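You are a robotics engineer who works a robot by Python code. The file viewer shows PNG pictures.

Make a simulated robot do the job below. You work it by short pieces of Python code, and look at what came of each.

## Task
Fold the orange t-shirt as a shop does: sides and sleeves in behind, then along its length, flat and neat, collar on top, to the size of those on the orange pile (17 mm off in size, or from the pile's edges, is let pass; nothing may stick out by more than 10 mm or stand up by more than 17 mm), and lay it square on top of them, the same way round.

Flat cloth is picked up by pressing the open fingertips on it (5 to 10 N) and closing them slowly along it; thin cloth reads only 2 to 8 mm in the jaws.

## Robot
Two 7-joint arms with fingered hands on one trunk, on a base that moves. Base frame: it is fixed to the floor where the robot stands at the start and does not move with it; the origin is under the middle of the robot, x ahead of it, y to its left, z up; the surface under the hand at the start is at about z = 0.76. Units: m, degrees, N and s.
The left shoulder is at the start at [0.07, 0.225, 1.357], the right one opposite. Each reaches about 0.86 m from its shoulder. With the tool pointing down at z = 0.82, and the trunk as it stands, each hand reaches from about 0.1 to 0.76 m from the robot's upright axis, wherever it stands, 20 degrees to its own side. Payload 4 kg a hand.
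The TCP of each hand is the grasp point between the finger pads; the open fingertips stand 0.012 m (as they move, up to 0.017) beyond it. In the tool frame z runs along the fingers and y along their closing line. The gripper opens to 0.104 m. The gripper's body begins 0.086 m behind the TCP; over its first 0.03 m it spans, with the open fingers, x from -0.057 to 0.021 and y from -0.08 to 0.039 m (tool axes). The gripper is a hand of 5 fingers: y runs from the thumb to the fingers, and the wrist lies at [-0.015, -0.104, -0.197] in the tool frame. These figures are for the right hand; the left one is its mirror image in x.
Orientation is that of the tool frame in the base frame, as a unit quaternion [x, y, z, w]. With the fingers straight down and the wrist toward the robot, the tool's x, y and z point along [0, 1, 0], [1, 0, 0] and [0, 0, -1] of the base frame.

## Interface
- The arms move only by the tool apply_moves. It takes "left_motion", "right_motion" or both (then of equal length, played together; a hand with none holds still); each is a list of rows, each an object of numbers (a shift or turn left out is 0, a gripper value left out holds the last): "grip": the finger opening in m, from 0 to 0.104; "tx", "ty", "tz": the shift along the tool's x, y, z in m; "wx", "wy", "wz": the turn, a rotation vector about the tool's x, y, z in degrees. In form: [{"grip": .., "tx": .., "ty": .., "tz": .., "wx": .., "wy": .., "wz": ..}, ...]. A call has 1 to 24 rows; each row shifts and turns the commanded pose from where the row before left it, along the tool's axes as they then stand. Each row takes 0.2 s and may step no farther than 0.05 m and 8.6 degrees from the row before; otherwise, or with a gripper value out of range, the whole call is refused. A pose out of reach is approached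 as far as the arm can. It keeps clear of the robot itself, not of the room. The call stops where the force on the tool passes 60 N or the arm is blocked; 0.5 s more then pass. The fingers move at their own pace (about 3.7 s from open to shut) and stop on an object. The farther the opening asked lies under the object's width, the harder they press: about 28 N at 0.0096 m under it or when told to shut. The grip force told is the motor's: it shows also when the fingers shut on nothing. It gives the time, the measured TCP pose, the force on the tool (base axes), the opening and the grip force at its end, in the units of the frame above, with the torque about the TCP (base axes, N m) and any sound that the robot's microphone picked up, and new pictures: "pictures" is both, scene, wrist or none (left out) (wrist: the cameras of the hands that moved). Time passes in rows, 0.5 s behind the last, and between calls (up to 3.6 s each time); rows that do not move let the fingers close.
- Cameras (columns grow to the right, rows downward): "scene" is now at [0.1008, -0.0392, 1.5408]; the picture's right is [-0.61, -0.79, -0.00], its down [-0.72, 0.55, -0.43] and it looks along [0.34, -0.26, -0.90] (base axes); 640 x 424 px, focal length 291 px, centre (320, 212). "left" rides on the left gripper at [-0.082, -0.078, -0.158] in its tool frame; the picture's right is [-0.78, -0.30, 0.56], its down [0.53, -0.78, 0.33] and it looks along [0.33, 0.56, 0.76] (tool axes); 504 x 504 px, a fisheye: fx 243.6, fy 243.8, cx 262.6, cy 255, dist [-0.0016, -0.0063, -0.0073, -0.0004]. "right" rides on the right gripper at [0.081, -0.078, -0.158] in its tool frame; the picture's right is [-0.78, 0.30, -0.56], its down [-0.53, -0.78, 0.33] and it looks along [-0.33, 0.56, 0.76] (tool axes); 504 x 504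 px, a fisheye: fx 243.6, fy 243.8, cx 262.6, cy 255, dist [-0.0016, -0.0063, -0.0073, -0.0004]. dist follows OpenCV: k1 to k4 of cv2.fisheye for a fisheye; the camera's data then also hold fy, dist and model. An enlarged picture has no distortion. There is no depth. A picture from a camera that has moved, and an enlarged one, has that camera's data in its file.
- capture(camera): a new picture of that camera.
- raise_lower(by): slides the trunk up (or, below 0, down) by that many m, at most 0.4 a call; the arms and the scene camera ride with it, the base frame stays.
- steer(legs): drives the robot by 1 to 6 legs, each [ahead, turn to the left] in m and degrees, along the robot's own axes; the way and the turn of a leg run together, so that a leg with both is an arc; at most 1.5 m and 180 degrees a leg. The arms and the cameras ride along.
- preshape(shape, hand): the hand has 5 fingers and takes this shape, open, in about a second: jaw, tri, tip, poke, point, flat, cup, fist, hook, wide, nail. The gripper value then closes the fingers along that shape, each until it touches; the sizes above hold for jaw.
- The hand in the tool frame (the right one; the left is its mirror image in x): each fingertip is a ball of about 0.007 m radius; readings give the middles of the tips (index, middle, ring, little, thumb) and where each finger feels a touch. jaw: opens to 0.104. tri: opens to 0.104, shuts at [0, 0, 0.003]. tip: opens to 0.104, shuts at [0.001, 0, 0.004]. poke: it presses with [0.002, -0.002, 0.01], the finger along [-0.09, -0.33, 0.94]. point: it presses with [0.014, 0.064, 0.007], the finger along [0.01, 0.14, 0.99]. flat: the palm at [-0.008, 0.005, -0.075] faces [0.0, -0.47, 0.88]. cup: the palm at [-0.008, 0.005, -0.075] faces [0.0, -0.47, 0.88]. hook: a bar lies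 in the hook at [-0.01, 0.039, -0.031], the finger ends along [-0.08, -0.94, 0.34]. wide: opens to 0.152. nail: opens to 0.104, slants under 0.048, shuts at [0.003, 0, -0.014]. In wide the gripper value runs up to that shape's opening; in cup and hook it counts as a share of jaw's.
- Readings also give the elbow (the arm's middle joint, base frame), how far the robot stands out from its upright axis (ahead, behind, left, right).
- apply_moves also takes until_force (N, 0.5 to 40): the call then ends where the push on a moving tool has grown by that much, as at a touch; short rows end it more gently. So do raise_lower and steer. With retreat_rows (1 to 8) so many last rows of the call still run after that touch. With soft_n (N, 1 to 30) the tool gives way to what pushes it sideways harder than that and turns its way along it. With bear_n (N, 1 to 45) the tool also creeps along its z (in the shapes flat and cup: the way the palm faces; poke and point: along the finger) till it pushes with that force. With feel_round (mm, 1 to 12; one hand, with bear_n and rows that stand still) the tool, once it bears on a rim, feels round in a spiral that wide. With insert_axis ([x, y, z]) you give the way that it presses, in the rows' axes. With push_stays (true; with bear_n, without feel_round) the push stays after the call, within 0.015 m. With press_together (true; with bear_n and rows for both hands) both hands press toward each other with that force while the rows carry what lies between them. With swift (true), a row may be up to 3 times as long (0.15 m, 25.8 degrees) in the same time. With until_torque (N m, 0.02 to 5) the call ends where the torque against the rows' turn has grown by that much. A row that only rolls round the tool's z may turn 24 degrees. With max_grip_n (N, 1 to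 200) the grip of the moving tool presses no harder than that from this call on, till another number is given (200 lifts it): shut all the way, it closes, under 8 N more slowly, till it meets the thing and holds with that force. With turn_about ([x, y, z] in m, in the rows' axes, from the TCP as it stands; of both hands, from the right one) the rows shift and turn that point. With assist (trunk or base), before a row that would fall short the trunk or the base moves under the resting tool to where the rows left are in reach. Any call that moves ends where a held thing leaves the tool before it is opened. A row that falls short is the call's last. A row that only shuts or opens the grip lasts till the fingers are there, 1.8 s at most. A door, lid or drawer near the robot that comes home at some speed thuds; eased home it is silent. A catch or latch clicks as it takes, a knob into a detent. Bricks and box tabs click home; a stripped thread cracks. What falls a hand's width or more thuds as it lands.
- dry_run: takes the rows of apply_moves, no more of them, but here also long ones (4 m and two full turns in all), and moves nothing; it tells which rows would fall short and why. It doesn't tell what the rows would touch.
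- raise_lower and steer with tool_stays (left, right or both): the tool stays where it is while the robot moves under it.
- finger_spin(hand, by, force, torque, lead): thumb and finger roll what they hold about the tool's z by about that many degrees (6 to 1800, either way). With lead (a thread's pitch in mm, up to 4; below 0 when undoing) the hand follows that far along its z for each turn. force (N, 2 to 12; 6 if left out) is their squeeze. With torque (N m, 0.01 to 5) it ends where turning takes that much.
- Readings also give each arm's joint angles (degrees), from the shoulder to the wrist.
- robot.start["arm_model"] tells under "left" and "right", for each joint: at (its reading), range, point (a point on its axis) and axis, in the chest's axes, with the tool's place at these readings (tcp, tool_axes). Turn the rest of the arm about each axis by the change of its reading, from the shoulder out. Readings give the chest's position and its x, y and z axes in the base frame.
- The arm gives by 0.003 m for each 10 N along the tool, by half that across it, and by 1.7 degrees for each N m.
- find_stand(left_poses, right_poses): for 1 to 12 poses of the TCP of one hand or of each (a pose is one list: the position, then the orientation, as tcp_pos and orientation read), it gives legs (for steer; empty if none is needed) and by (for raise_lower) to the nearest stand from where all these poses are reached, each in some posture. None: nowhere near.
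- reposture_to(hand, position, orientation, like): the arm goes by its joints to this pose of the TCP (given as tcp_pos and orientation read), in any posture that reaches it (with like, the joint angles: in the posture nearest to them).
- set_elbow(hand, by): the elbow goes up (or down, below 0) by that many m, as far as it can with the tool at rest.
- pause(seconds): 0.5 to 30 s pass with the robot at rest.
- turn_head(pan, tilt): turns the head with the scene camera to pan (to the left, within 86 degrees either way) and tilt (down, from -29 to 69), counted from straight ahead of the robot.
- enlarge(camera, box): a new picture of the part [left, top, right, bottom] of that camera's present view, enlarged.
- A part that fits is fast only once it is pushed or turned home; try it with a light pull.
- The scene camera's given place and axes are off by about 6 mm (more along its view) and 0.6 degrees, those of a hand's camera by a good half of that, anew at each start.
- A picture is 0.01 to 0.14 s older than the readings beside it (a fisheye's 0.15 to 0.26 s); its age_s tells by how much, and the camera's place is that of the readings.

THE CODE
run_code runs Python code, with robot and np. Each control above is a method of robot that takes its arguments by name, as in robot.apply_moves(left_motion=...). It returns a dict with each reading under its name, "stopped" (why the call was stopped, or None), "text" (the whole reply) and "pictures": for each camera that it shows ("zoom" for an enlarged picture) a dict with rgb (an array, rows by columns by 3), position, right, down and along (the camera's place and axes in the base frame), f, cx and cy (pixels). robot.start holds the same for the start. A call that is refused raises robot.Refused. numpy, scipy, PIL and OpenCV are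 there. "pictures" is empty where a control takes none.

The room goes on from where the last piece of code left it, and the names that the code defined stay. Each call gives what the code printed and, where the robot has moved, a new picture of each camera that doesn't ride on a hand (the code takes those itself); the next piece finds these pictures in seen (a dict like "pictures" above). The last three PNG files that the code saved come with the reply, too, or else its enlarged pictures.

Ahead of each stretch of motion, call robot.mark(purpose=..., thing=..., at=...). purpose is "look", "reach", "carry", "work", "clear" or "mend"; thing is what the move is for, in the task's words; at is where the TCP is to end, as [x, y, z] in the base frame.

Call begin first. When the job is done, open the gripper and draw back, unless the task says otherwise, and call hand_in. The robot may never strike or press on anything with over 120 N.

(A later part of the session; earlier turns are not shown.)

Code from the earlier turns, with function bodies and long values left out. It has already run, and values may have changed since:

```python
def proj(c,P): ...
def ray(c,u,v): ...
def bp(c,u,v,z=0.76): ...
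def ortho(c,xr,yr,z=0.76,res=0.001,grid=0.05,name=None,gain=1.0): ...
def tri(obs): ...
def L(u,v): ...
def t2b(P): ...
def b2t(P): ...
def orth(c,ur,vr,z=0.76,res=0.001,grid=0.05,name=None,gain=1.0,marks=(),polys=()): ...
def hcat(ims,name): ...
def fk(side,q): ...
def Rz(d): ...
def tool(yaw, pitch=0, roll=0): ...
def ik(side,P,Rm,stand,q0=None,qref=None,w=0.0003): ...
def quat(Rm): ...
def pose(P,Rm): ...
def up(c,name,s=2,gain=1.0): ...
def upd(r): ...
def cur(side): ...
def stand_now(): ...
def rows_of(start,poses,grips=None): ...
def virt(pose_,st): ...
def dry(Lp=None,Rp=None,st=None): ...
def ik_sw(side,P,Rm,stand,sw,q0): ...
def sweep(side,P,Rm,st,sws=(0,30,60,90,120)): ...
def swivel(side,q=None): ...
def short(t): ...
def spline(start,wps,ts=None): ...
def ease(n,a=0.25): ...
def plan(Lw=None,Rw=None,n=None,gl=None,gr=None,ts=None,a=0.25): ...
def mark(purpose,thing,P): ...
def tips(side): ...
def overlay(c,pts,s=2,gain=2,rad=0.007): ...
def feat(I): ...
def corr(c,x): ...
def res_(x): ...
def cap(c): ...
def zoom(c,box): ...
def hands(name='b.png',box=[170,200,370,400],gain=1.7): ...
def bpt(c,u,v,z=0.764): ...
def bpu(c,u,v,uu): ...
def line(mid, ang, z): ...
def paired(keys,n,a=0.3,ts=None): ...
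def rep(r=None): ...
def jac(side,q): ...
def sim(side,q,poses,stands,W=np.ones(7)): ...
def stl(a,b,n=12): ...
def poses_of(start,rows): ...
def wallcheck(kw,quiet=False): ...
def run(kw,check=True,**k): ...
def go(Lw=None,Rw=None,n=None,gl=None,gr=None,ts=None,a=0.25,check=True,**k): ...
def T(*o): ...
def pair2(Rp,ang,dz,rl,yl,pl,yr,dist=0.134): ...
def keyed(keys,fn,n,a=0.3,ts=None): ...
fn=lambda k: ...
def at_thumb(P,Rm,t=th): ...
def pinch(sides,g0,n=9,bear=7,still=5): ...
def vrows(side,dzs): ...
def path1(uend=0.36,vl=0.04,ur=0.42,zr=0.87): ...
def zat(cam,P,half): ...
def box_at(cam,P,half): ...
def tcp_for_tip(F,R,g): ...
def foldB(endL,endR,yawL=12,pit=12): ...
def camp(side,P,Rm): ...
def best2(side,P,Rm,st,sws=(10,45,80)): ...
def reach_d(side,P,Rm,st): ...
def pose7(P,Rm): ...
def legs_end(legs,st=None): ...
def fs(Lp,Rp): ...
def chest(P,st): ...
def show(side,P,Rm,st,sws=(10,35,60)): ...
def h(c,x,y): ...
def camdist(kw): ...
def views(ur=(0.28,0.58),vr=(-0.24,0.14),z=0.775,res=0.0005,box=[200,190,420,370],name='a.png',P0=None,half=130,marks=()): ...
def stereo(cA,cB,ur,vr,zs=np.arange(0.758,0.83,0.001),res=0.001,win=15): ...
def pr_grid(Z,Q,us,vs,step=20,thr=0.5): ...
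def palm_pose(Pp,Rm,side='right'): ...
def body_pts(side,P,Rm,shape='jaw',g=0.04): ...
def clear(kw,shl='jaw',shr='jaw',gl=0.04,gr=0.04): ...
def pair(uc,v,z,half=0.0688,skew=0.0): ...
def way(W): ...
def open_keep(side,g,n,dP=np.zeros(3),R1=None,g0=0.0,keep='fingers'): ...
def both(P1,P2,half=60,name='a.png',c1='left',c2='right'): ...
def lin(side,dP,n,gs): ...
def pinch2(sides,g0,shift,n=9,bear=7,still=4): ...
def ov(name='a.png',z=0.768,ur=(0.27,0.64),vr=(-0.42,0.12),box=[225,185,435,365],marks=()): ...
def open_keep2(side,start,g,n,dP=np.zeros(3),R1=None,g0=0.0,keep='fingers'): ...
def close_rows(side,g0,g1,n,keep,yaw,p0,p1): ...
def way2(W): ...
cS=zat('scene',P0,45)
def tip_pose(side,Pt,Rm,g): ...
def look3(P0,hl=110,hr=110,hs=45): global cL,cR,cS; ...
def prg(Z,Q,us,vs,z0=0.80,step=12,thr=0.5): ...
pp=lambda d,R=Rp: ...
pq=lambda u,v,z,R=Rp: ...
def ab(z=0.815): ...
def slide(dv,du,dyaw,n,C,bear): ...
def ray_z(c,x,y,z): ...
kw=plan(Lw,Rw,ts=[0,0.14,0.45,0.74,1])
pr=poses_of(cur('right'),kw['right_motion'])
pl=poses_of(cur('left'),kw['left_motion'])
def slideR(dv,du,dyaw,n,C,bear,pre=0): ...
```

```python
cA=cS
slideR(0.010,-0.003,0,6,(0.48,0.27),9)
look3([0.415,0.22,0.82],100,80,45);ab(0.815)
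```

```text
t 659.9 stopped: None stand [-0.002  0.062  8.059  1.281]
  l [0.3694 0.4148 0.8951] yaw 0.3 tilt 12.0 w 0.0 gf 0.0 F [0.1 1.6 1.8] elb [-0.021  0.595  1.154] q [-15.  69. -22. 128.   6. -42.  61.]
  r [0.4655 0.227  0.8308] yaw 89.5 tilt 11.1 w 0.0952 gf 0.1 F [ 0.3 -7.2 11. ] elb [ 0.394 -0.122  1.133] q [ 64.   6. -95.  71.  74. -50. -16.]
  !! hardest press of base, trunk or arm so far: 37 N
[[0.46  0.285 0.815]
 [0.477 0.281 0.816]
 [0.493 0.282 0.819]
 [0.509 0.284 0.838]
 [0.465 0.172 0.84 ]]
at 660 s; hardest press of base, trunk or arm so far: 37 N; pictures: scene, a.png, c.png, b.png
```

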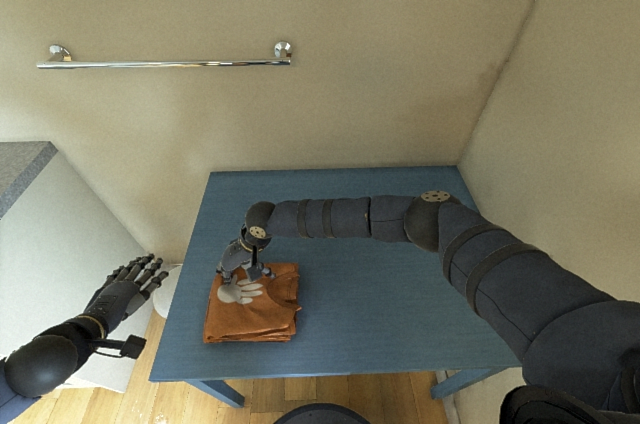

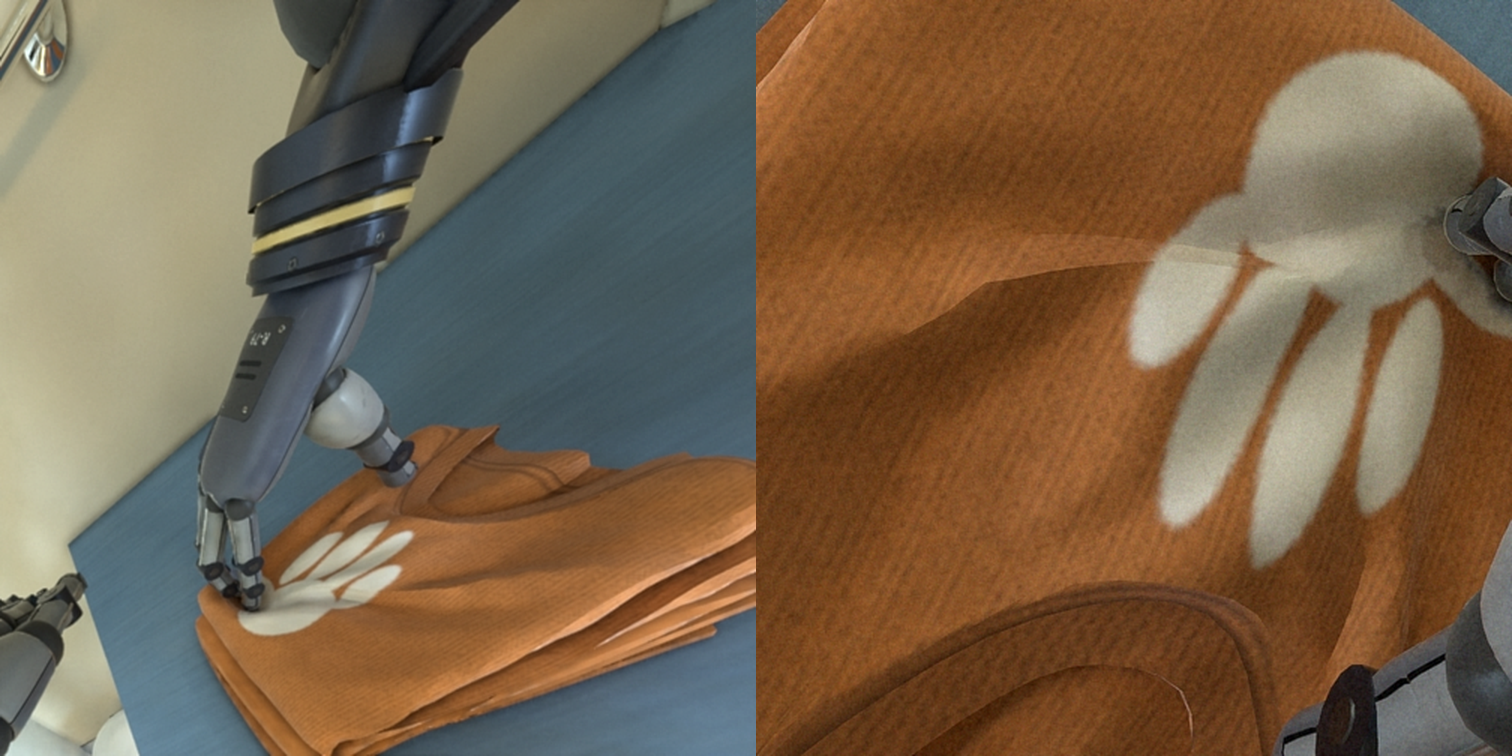

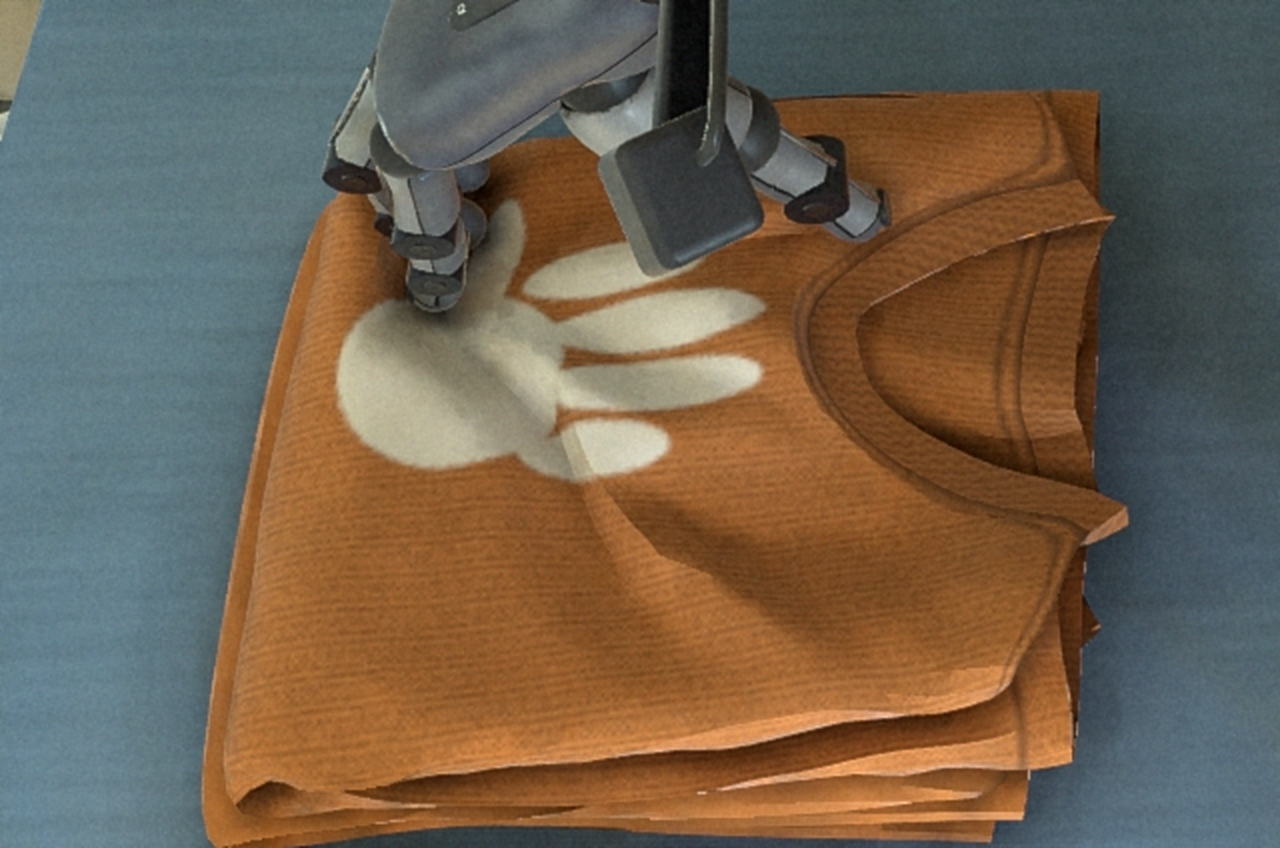

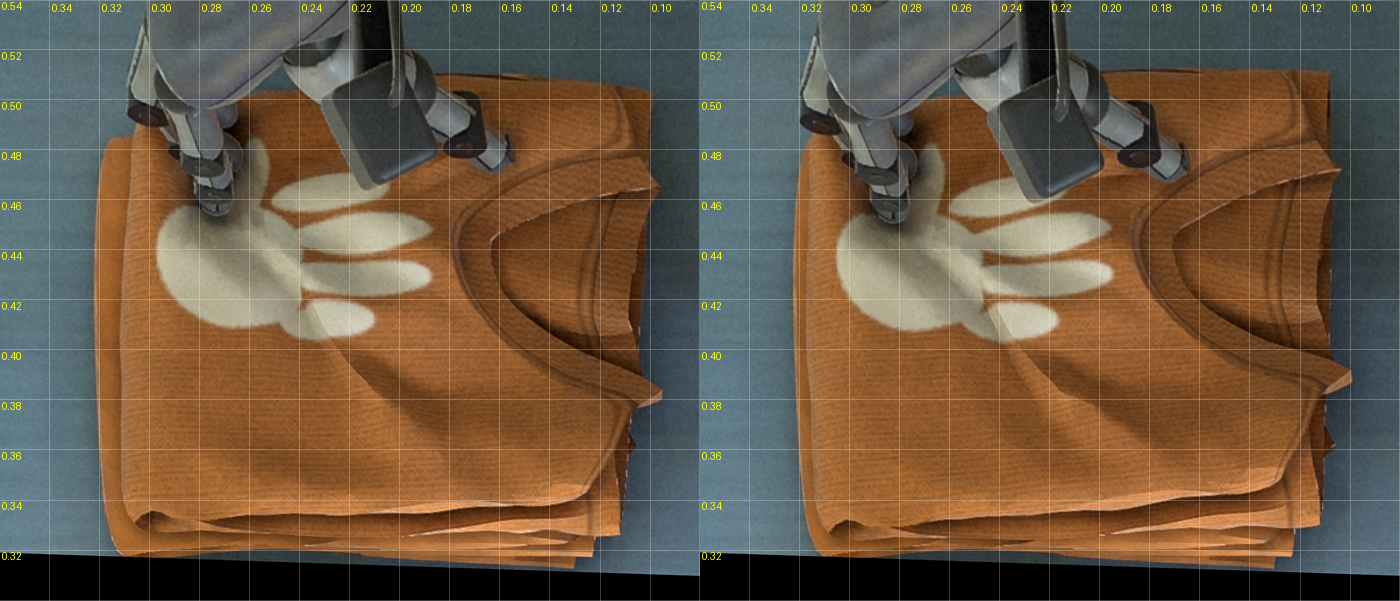

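```python
cA=cS
P,Rm=cur('right');Rn=tool(90,-12)
Pe=tip_pose('right',[0.372,0.272,0.819],Rn,0.095)
W=[(P+np.array([-0.002,-0.002,0.014]),Rm),(P+np.array([-0.02,-0.004,0.032]),Rm),(Pe[0]+np.array([0.02,0,0.034]),Rn),(Pe[0]+np.array([0.002,0,0.018]),Rn),Pe]
kw=plan(None,W,n=10)
pr=poses_of(cur('right'),kw['right_motion']);print(np.round([p[0] for p in pr],3))
print(clear(kw,'flat','jaw',0.04,0.095))
mark('mend','orange t-shirt',Pe[0])
r=run(kw)
print(np.round(tips('right'),3))
look3([0.415,0.22,0.82],100,80,45);ab(0.815)
```

```text
[[0.465 0.226 0.835]
 [0.464 0.225 0.845]
 [0.452 0.224 0.86 ]
 [0.436 0.222 0.865]
 [0.418 0.221 0.867]
 [0.399 0.22  0.868]
 [0.383 0.22  0.864]
 [0.373 0.22  0.849]
 [0.372 0.22  0.838]
 [0.372 0.22  0.834]]
[0.088 0.085 0.072 0.065 0.064 0.066 0.067 0.076 0.078 0.079]
  pred elbow min v -0.145 z 1.127, wrist min v 0.158 [  63.    9. -100.   90.   60.  -52.    5.]
t 662.6 stopped: None stand [-0.001  0.064  8.059  1.281]
  l [0.3697 0.4156 0.8946] yaw 0.3 tilt 12.0 w 0.0 gf 0.0 F [-0.3  1.9  1.6] elb [-0.021  0.595  1.154] q [-15.  69. -22. 128.   6. -42.  61.]
  r [0.3708 0.2211 0.8324] yaw 90.2 tilt 12.2 w 0.0946 gf 0.1 F [ 0.2 -0.9  3.8] elb [ 0.391 -0.14   1.124] q [ 62.   9. -99.  90.  60. -53.   5.]
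  !! hardest press of base, trunk or arm so far: 37 N
[[0.365 0.273 0.817]
 [0.381 0.275 0.817]
 [0.397 0.276 0.819]
 [0.414 0.279 0.838]
 [0.371 0.166 0.843]]
at 663 s; hardest press of base, trunk or arm so far: 37 N; pictures: scene, a.png, c.png, b.png
```

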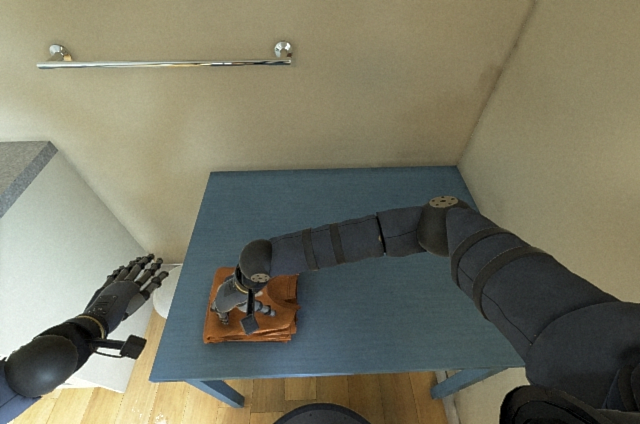

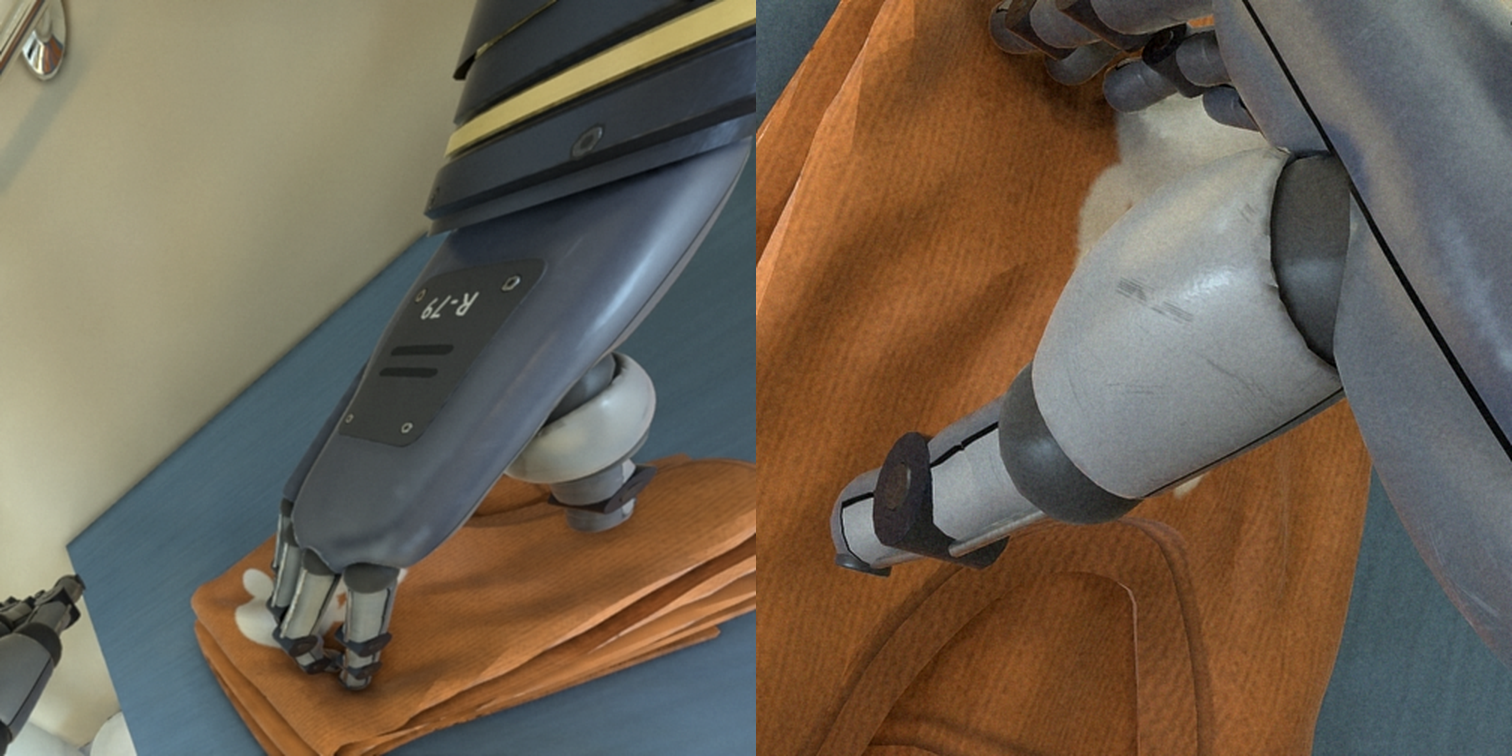

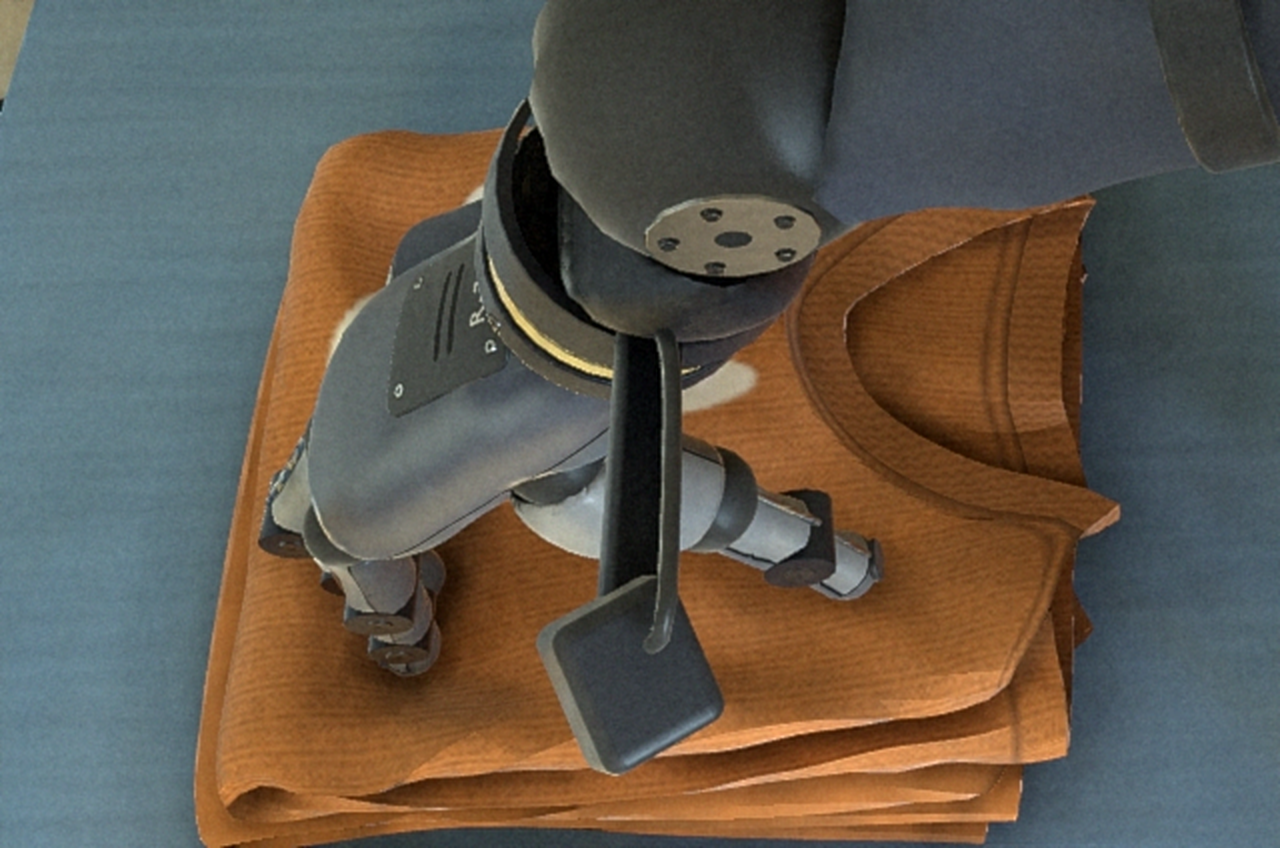

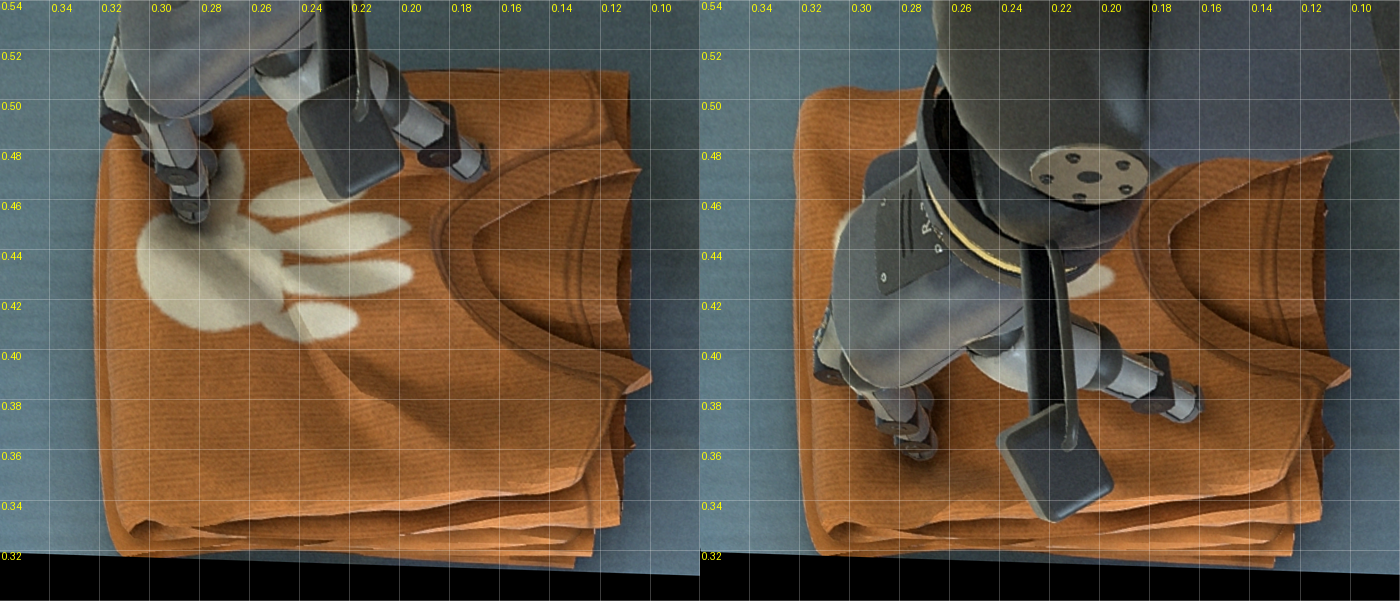

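```python
cA=cS
mark('mend','orange t-shirt',cur('right')[0]+np.array([0,0.013,-0.002]))
slideR(0.013,0,0,7,(0.38,0.27),9,pre=3)
look3([0.415,0.22,0.82],100,110,45);ab(0.815)
```

```text
t 665.2 stopped: None stand [-0.002  0.062  8.059  1.281]
  l [0.3694 0.4148 0.8951] yaw 0.3 tilt 12.0 w 0.0 gf 0.1 F [0.  2.3 1.5] elb [-0.021  0.595  1.154] q [-15.  69. -22. 128.   6. -42.  61.]
  r [0.371  0.2319 0.8294] yaw 90.1 tilt 11.8 w 0.0952 gf 0.0 F [-0.4 -6.5 11. ] elb [ 0.388 -0.13   1.121] q [ 62.   7. -99.  87.  60. -52.   4.]
  !! hardest press of base, trunk or arm so far: 37 N
[[0.365 0.289 0.815]
 [0.382 0.286 0.814]
 [0.397 0.287 0.816]
 [0.415 0.29  0.836]
 [0.371 0.177 0.839]]
at 665 s; hardest press of base, trunk or arm so far: 37 N; pictures: scene, a.png, c.png, b.png
```

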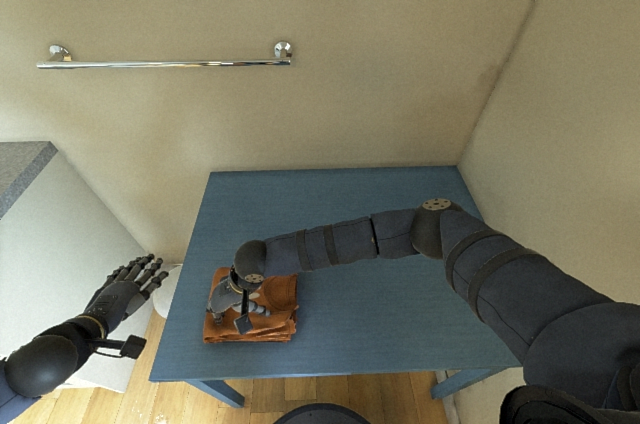

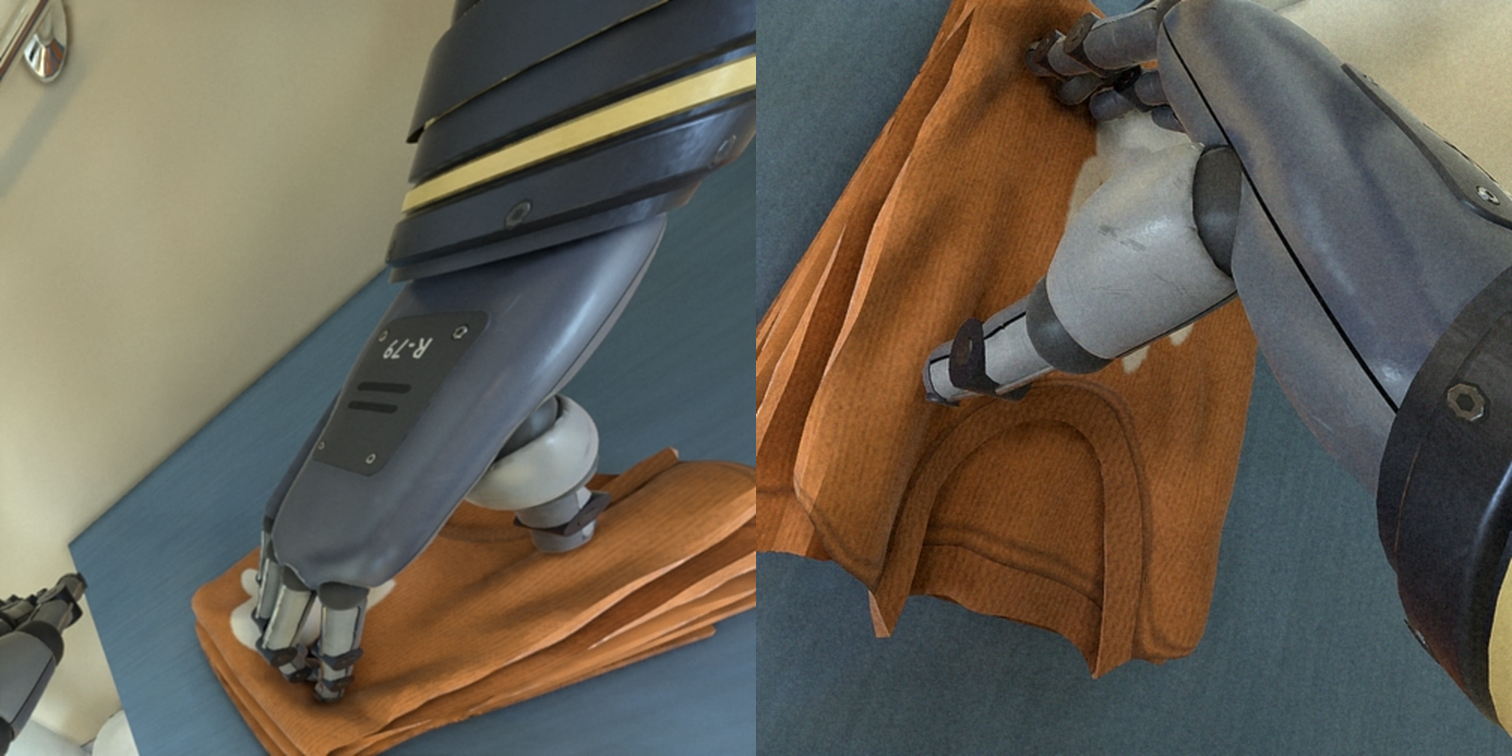

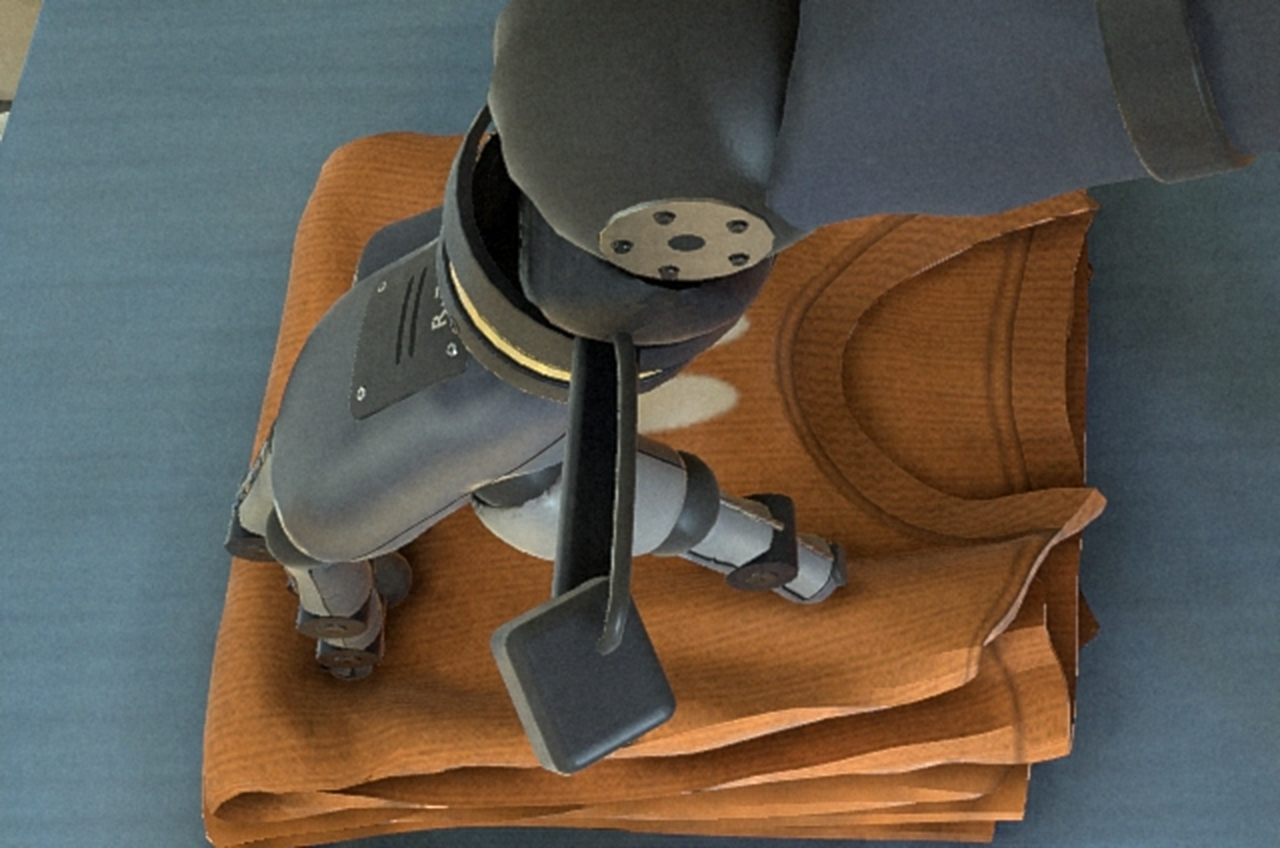

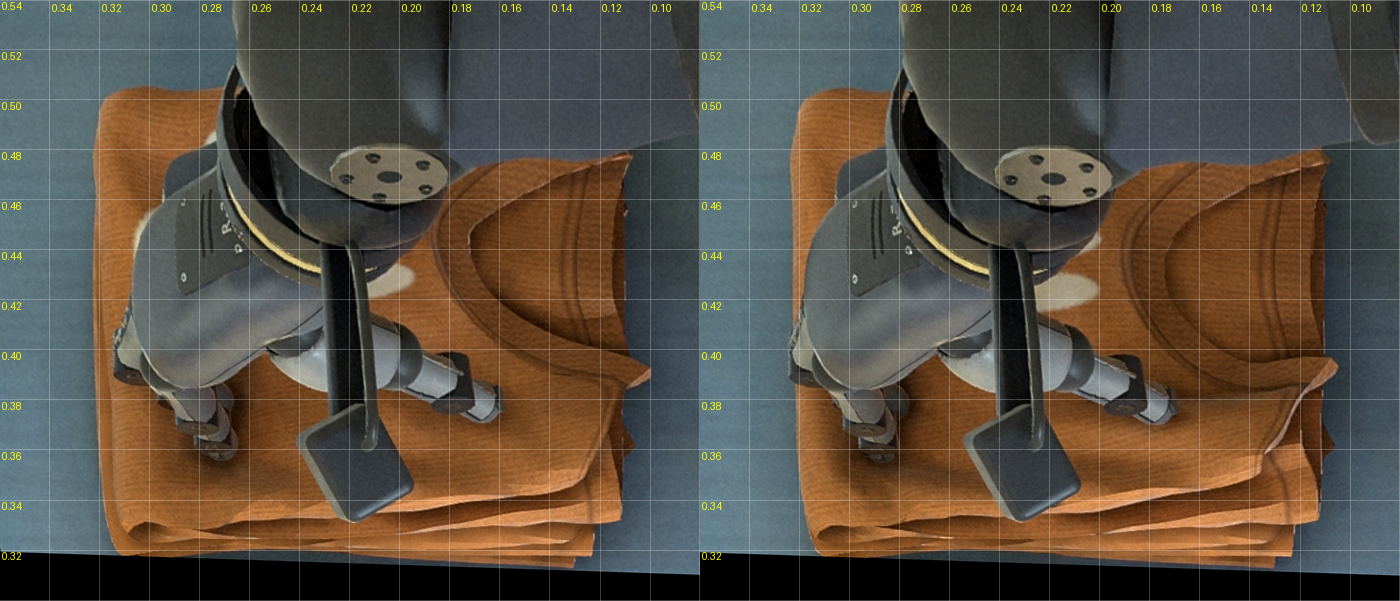

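```python
cA=cS
slideR(0.009,-0.001,0,6,(0.38,0.28),13,pre=2)
look3([0.415,0.22,0.82],100,110,45);ab(0.815)
```

```text
t 667.6 stopped: None stand [-0.002  0.062  8.059  1.281]
  l [0.3693 0.4144 0.8954] yaw 0.3 tilt 12.1 w 0.0 gf 0.1 F [0.4 2.6 1.8] elb [-0.021  0.595  1.154] q [-15.  69. -22. 128.   6. -42.  61.]
  r [0.3695 0.2408 0.8279] yaw 90.1 tilt 11.2 w 0.0955 gf 0.0 F [ 1.6 -8.7 15.1] elb [ 0.387 -0.123  1.119] q [ 61.   6. -99.  86.  60. -52.   4.]
  !! hardest press of base, trunk or arm so far: 37 N
[[0.363 0.298 0.814]
 [0.381 0.296 0.813]
 [0.396 0.296 0.815]
 [0.413 0.298 0.835]
 [0.37  0.185 0.837]]
at 668 s; hardest press of base, trunk or arm so far: 37 N; pictures: scene, a.png, c.png, b.png
```

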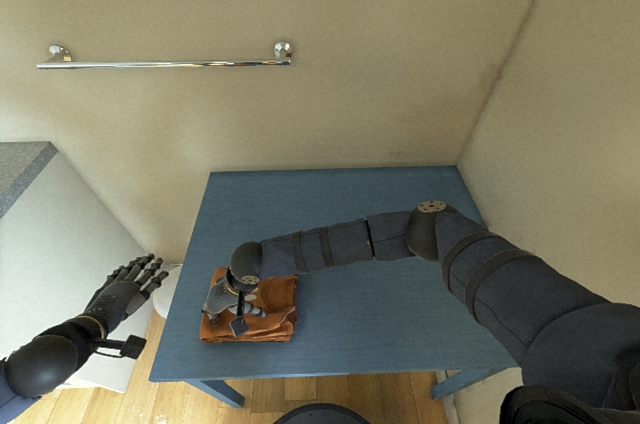

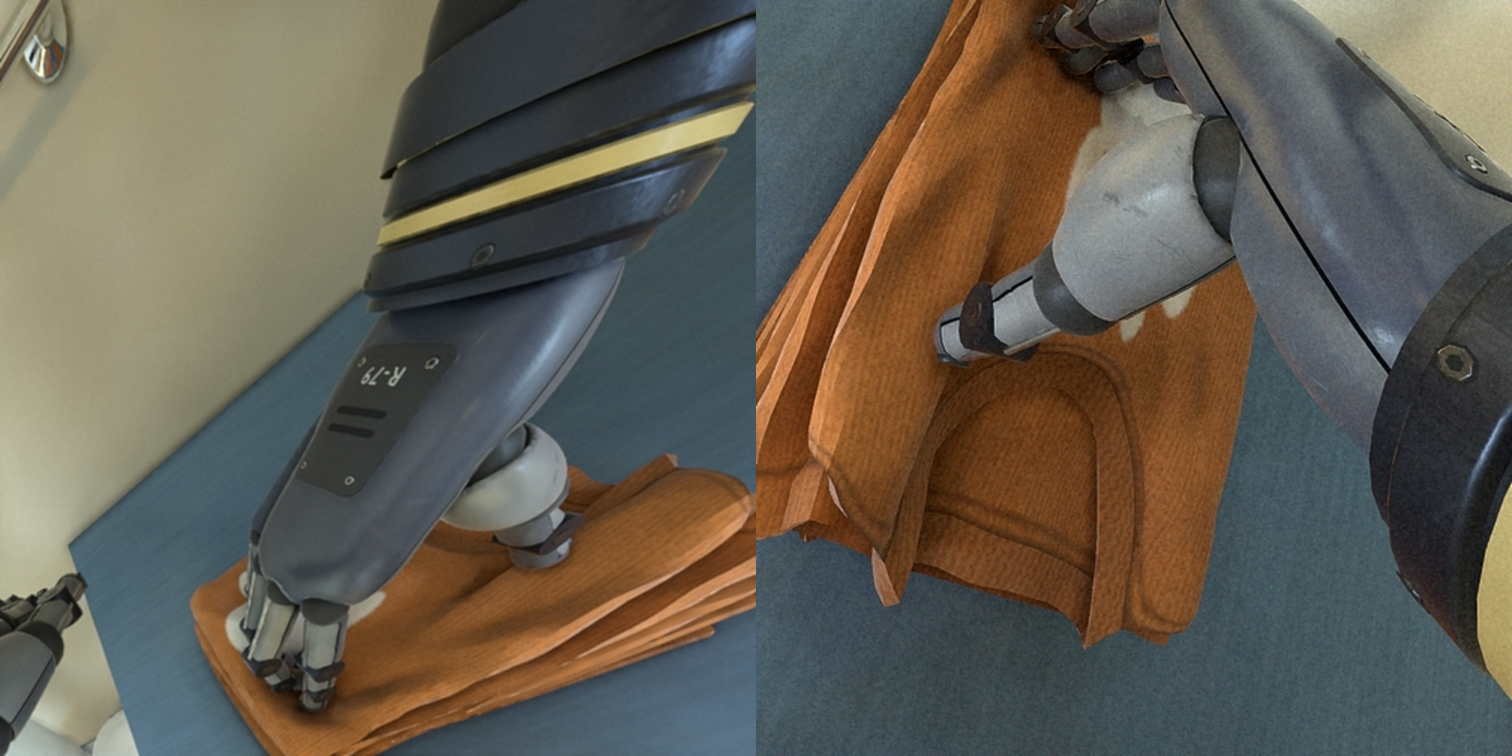

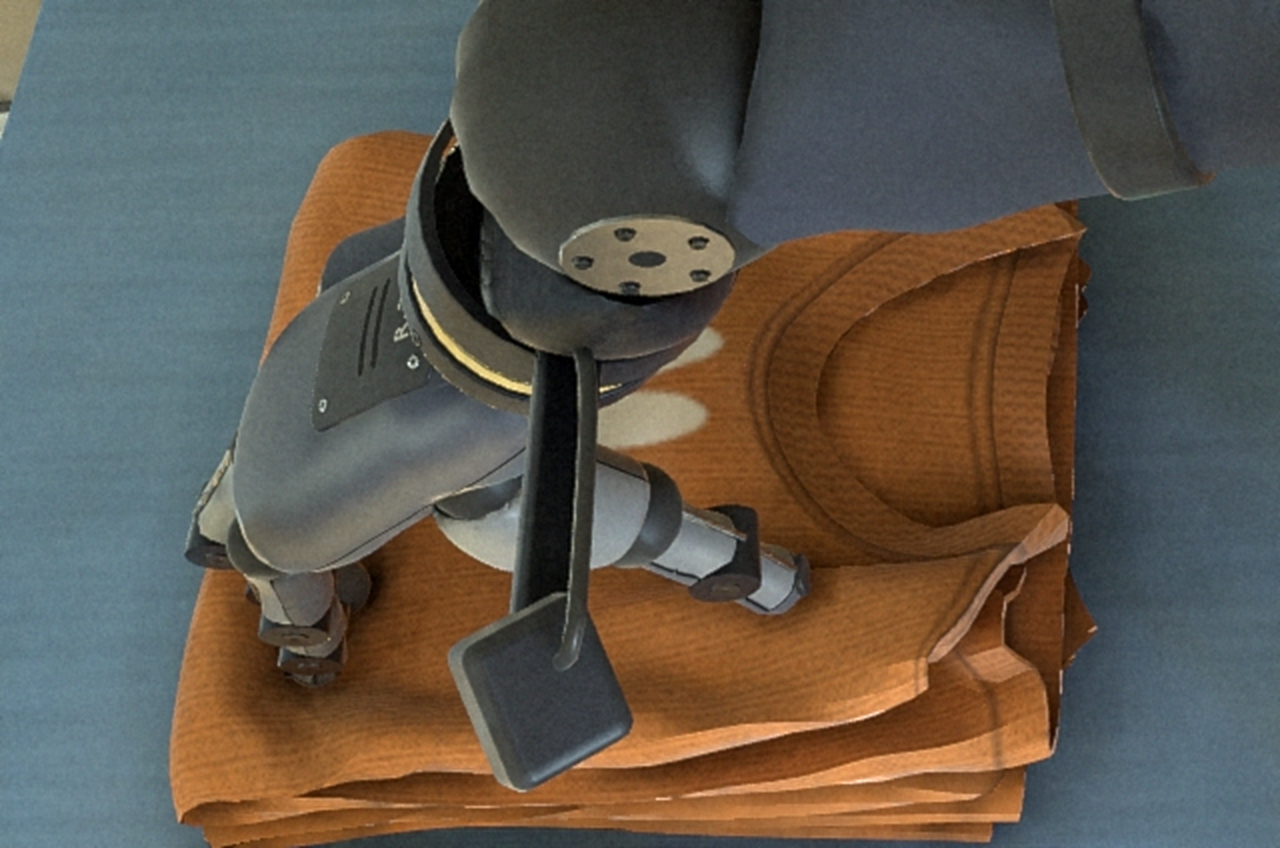

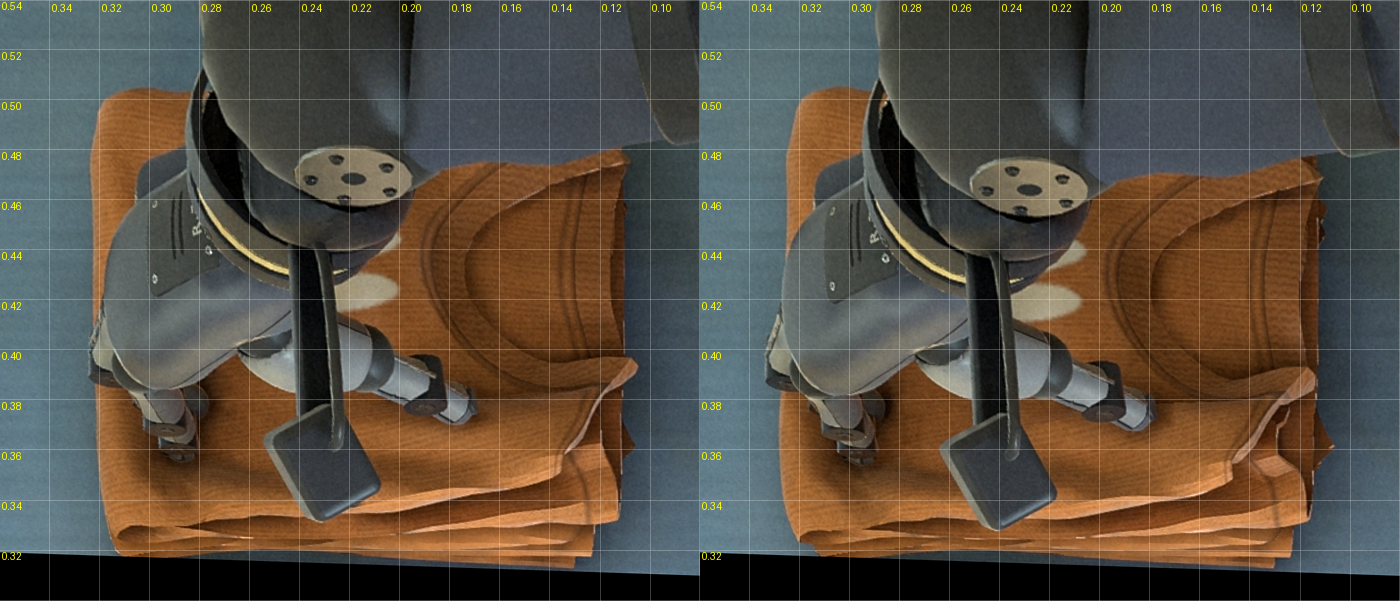

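```python
cA=cS
slideR(0.009,0,0,6,(0.38,0.29),14)
look3([0.415,0.22,0.82],100,110,45);ab(0.815)
```

```text
t 669.3 stopped: None stand [-0.002  0.062  8.059  1.281]
  l [0.3692 0.4142 0.8955] yaw 0.3 tilt 12.1 w 0.0 gf 0.1 F [0.5 2.5 1.7] elb [-0.021  0.595  1.154] q [-15.  69. -22. 128.   6. -42.  61.]
  r [0.3695 0.2491 0.8276] yaw 90.1 tilt 11.2 w 0.0946 gf 0.0 F [  0.7 -10.2  17.7] elb [ 0.385 -0.115  1.118] q [ 61.   4. -99.  84.  60. -52.   4.]
  !! hardest press of base, trunk or arm so far: 37 N
[[0.363 0.305 0.814]
 [0.381 0.304 0.813]
 [0.396 0.304 0.815]
 [0.413 0.307 0.835]
 [0.37  0.194 0.837]]
at 669 s; hardest press of base, trunk or arm so far: 37 N; pictures: scene, a.png, c.png, b.png
```

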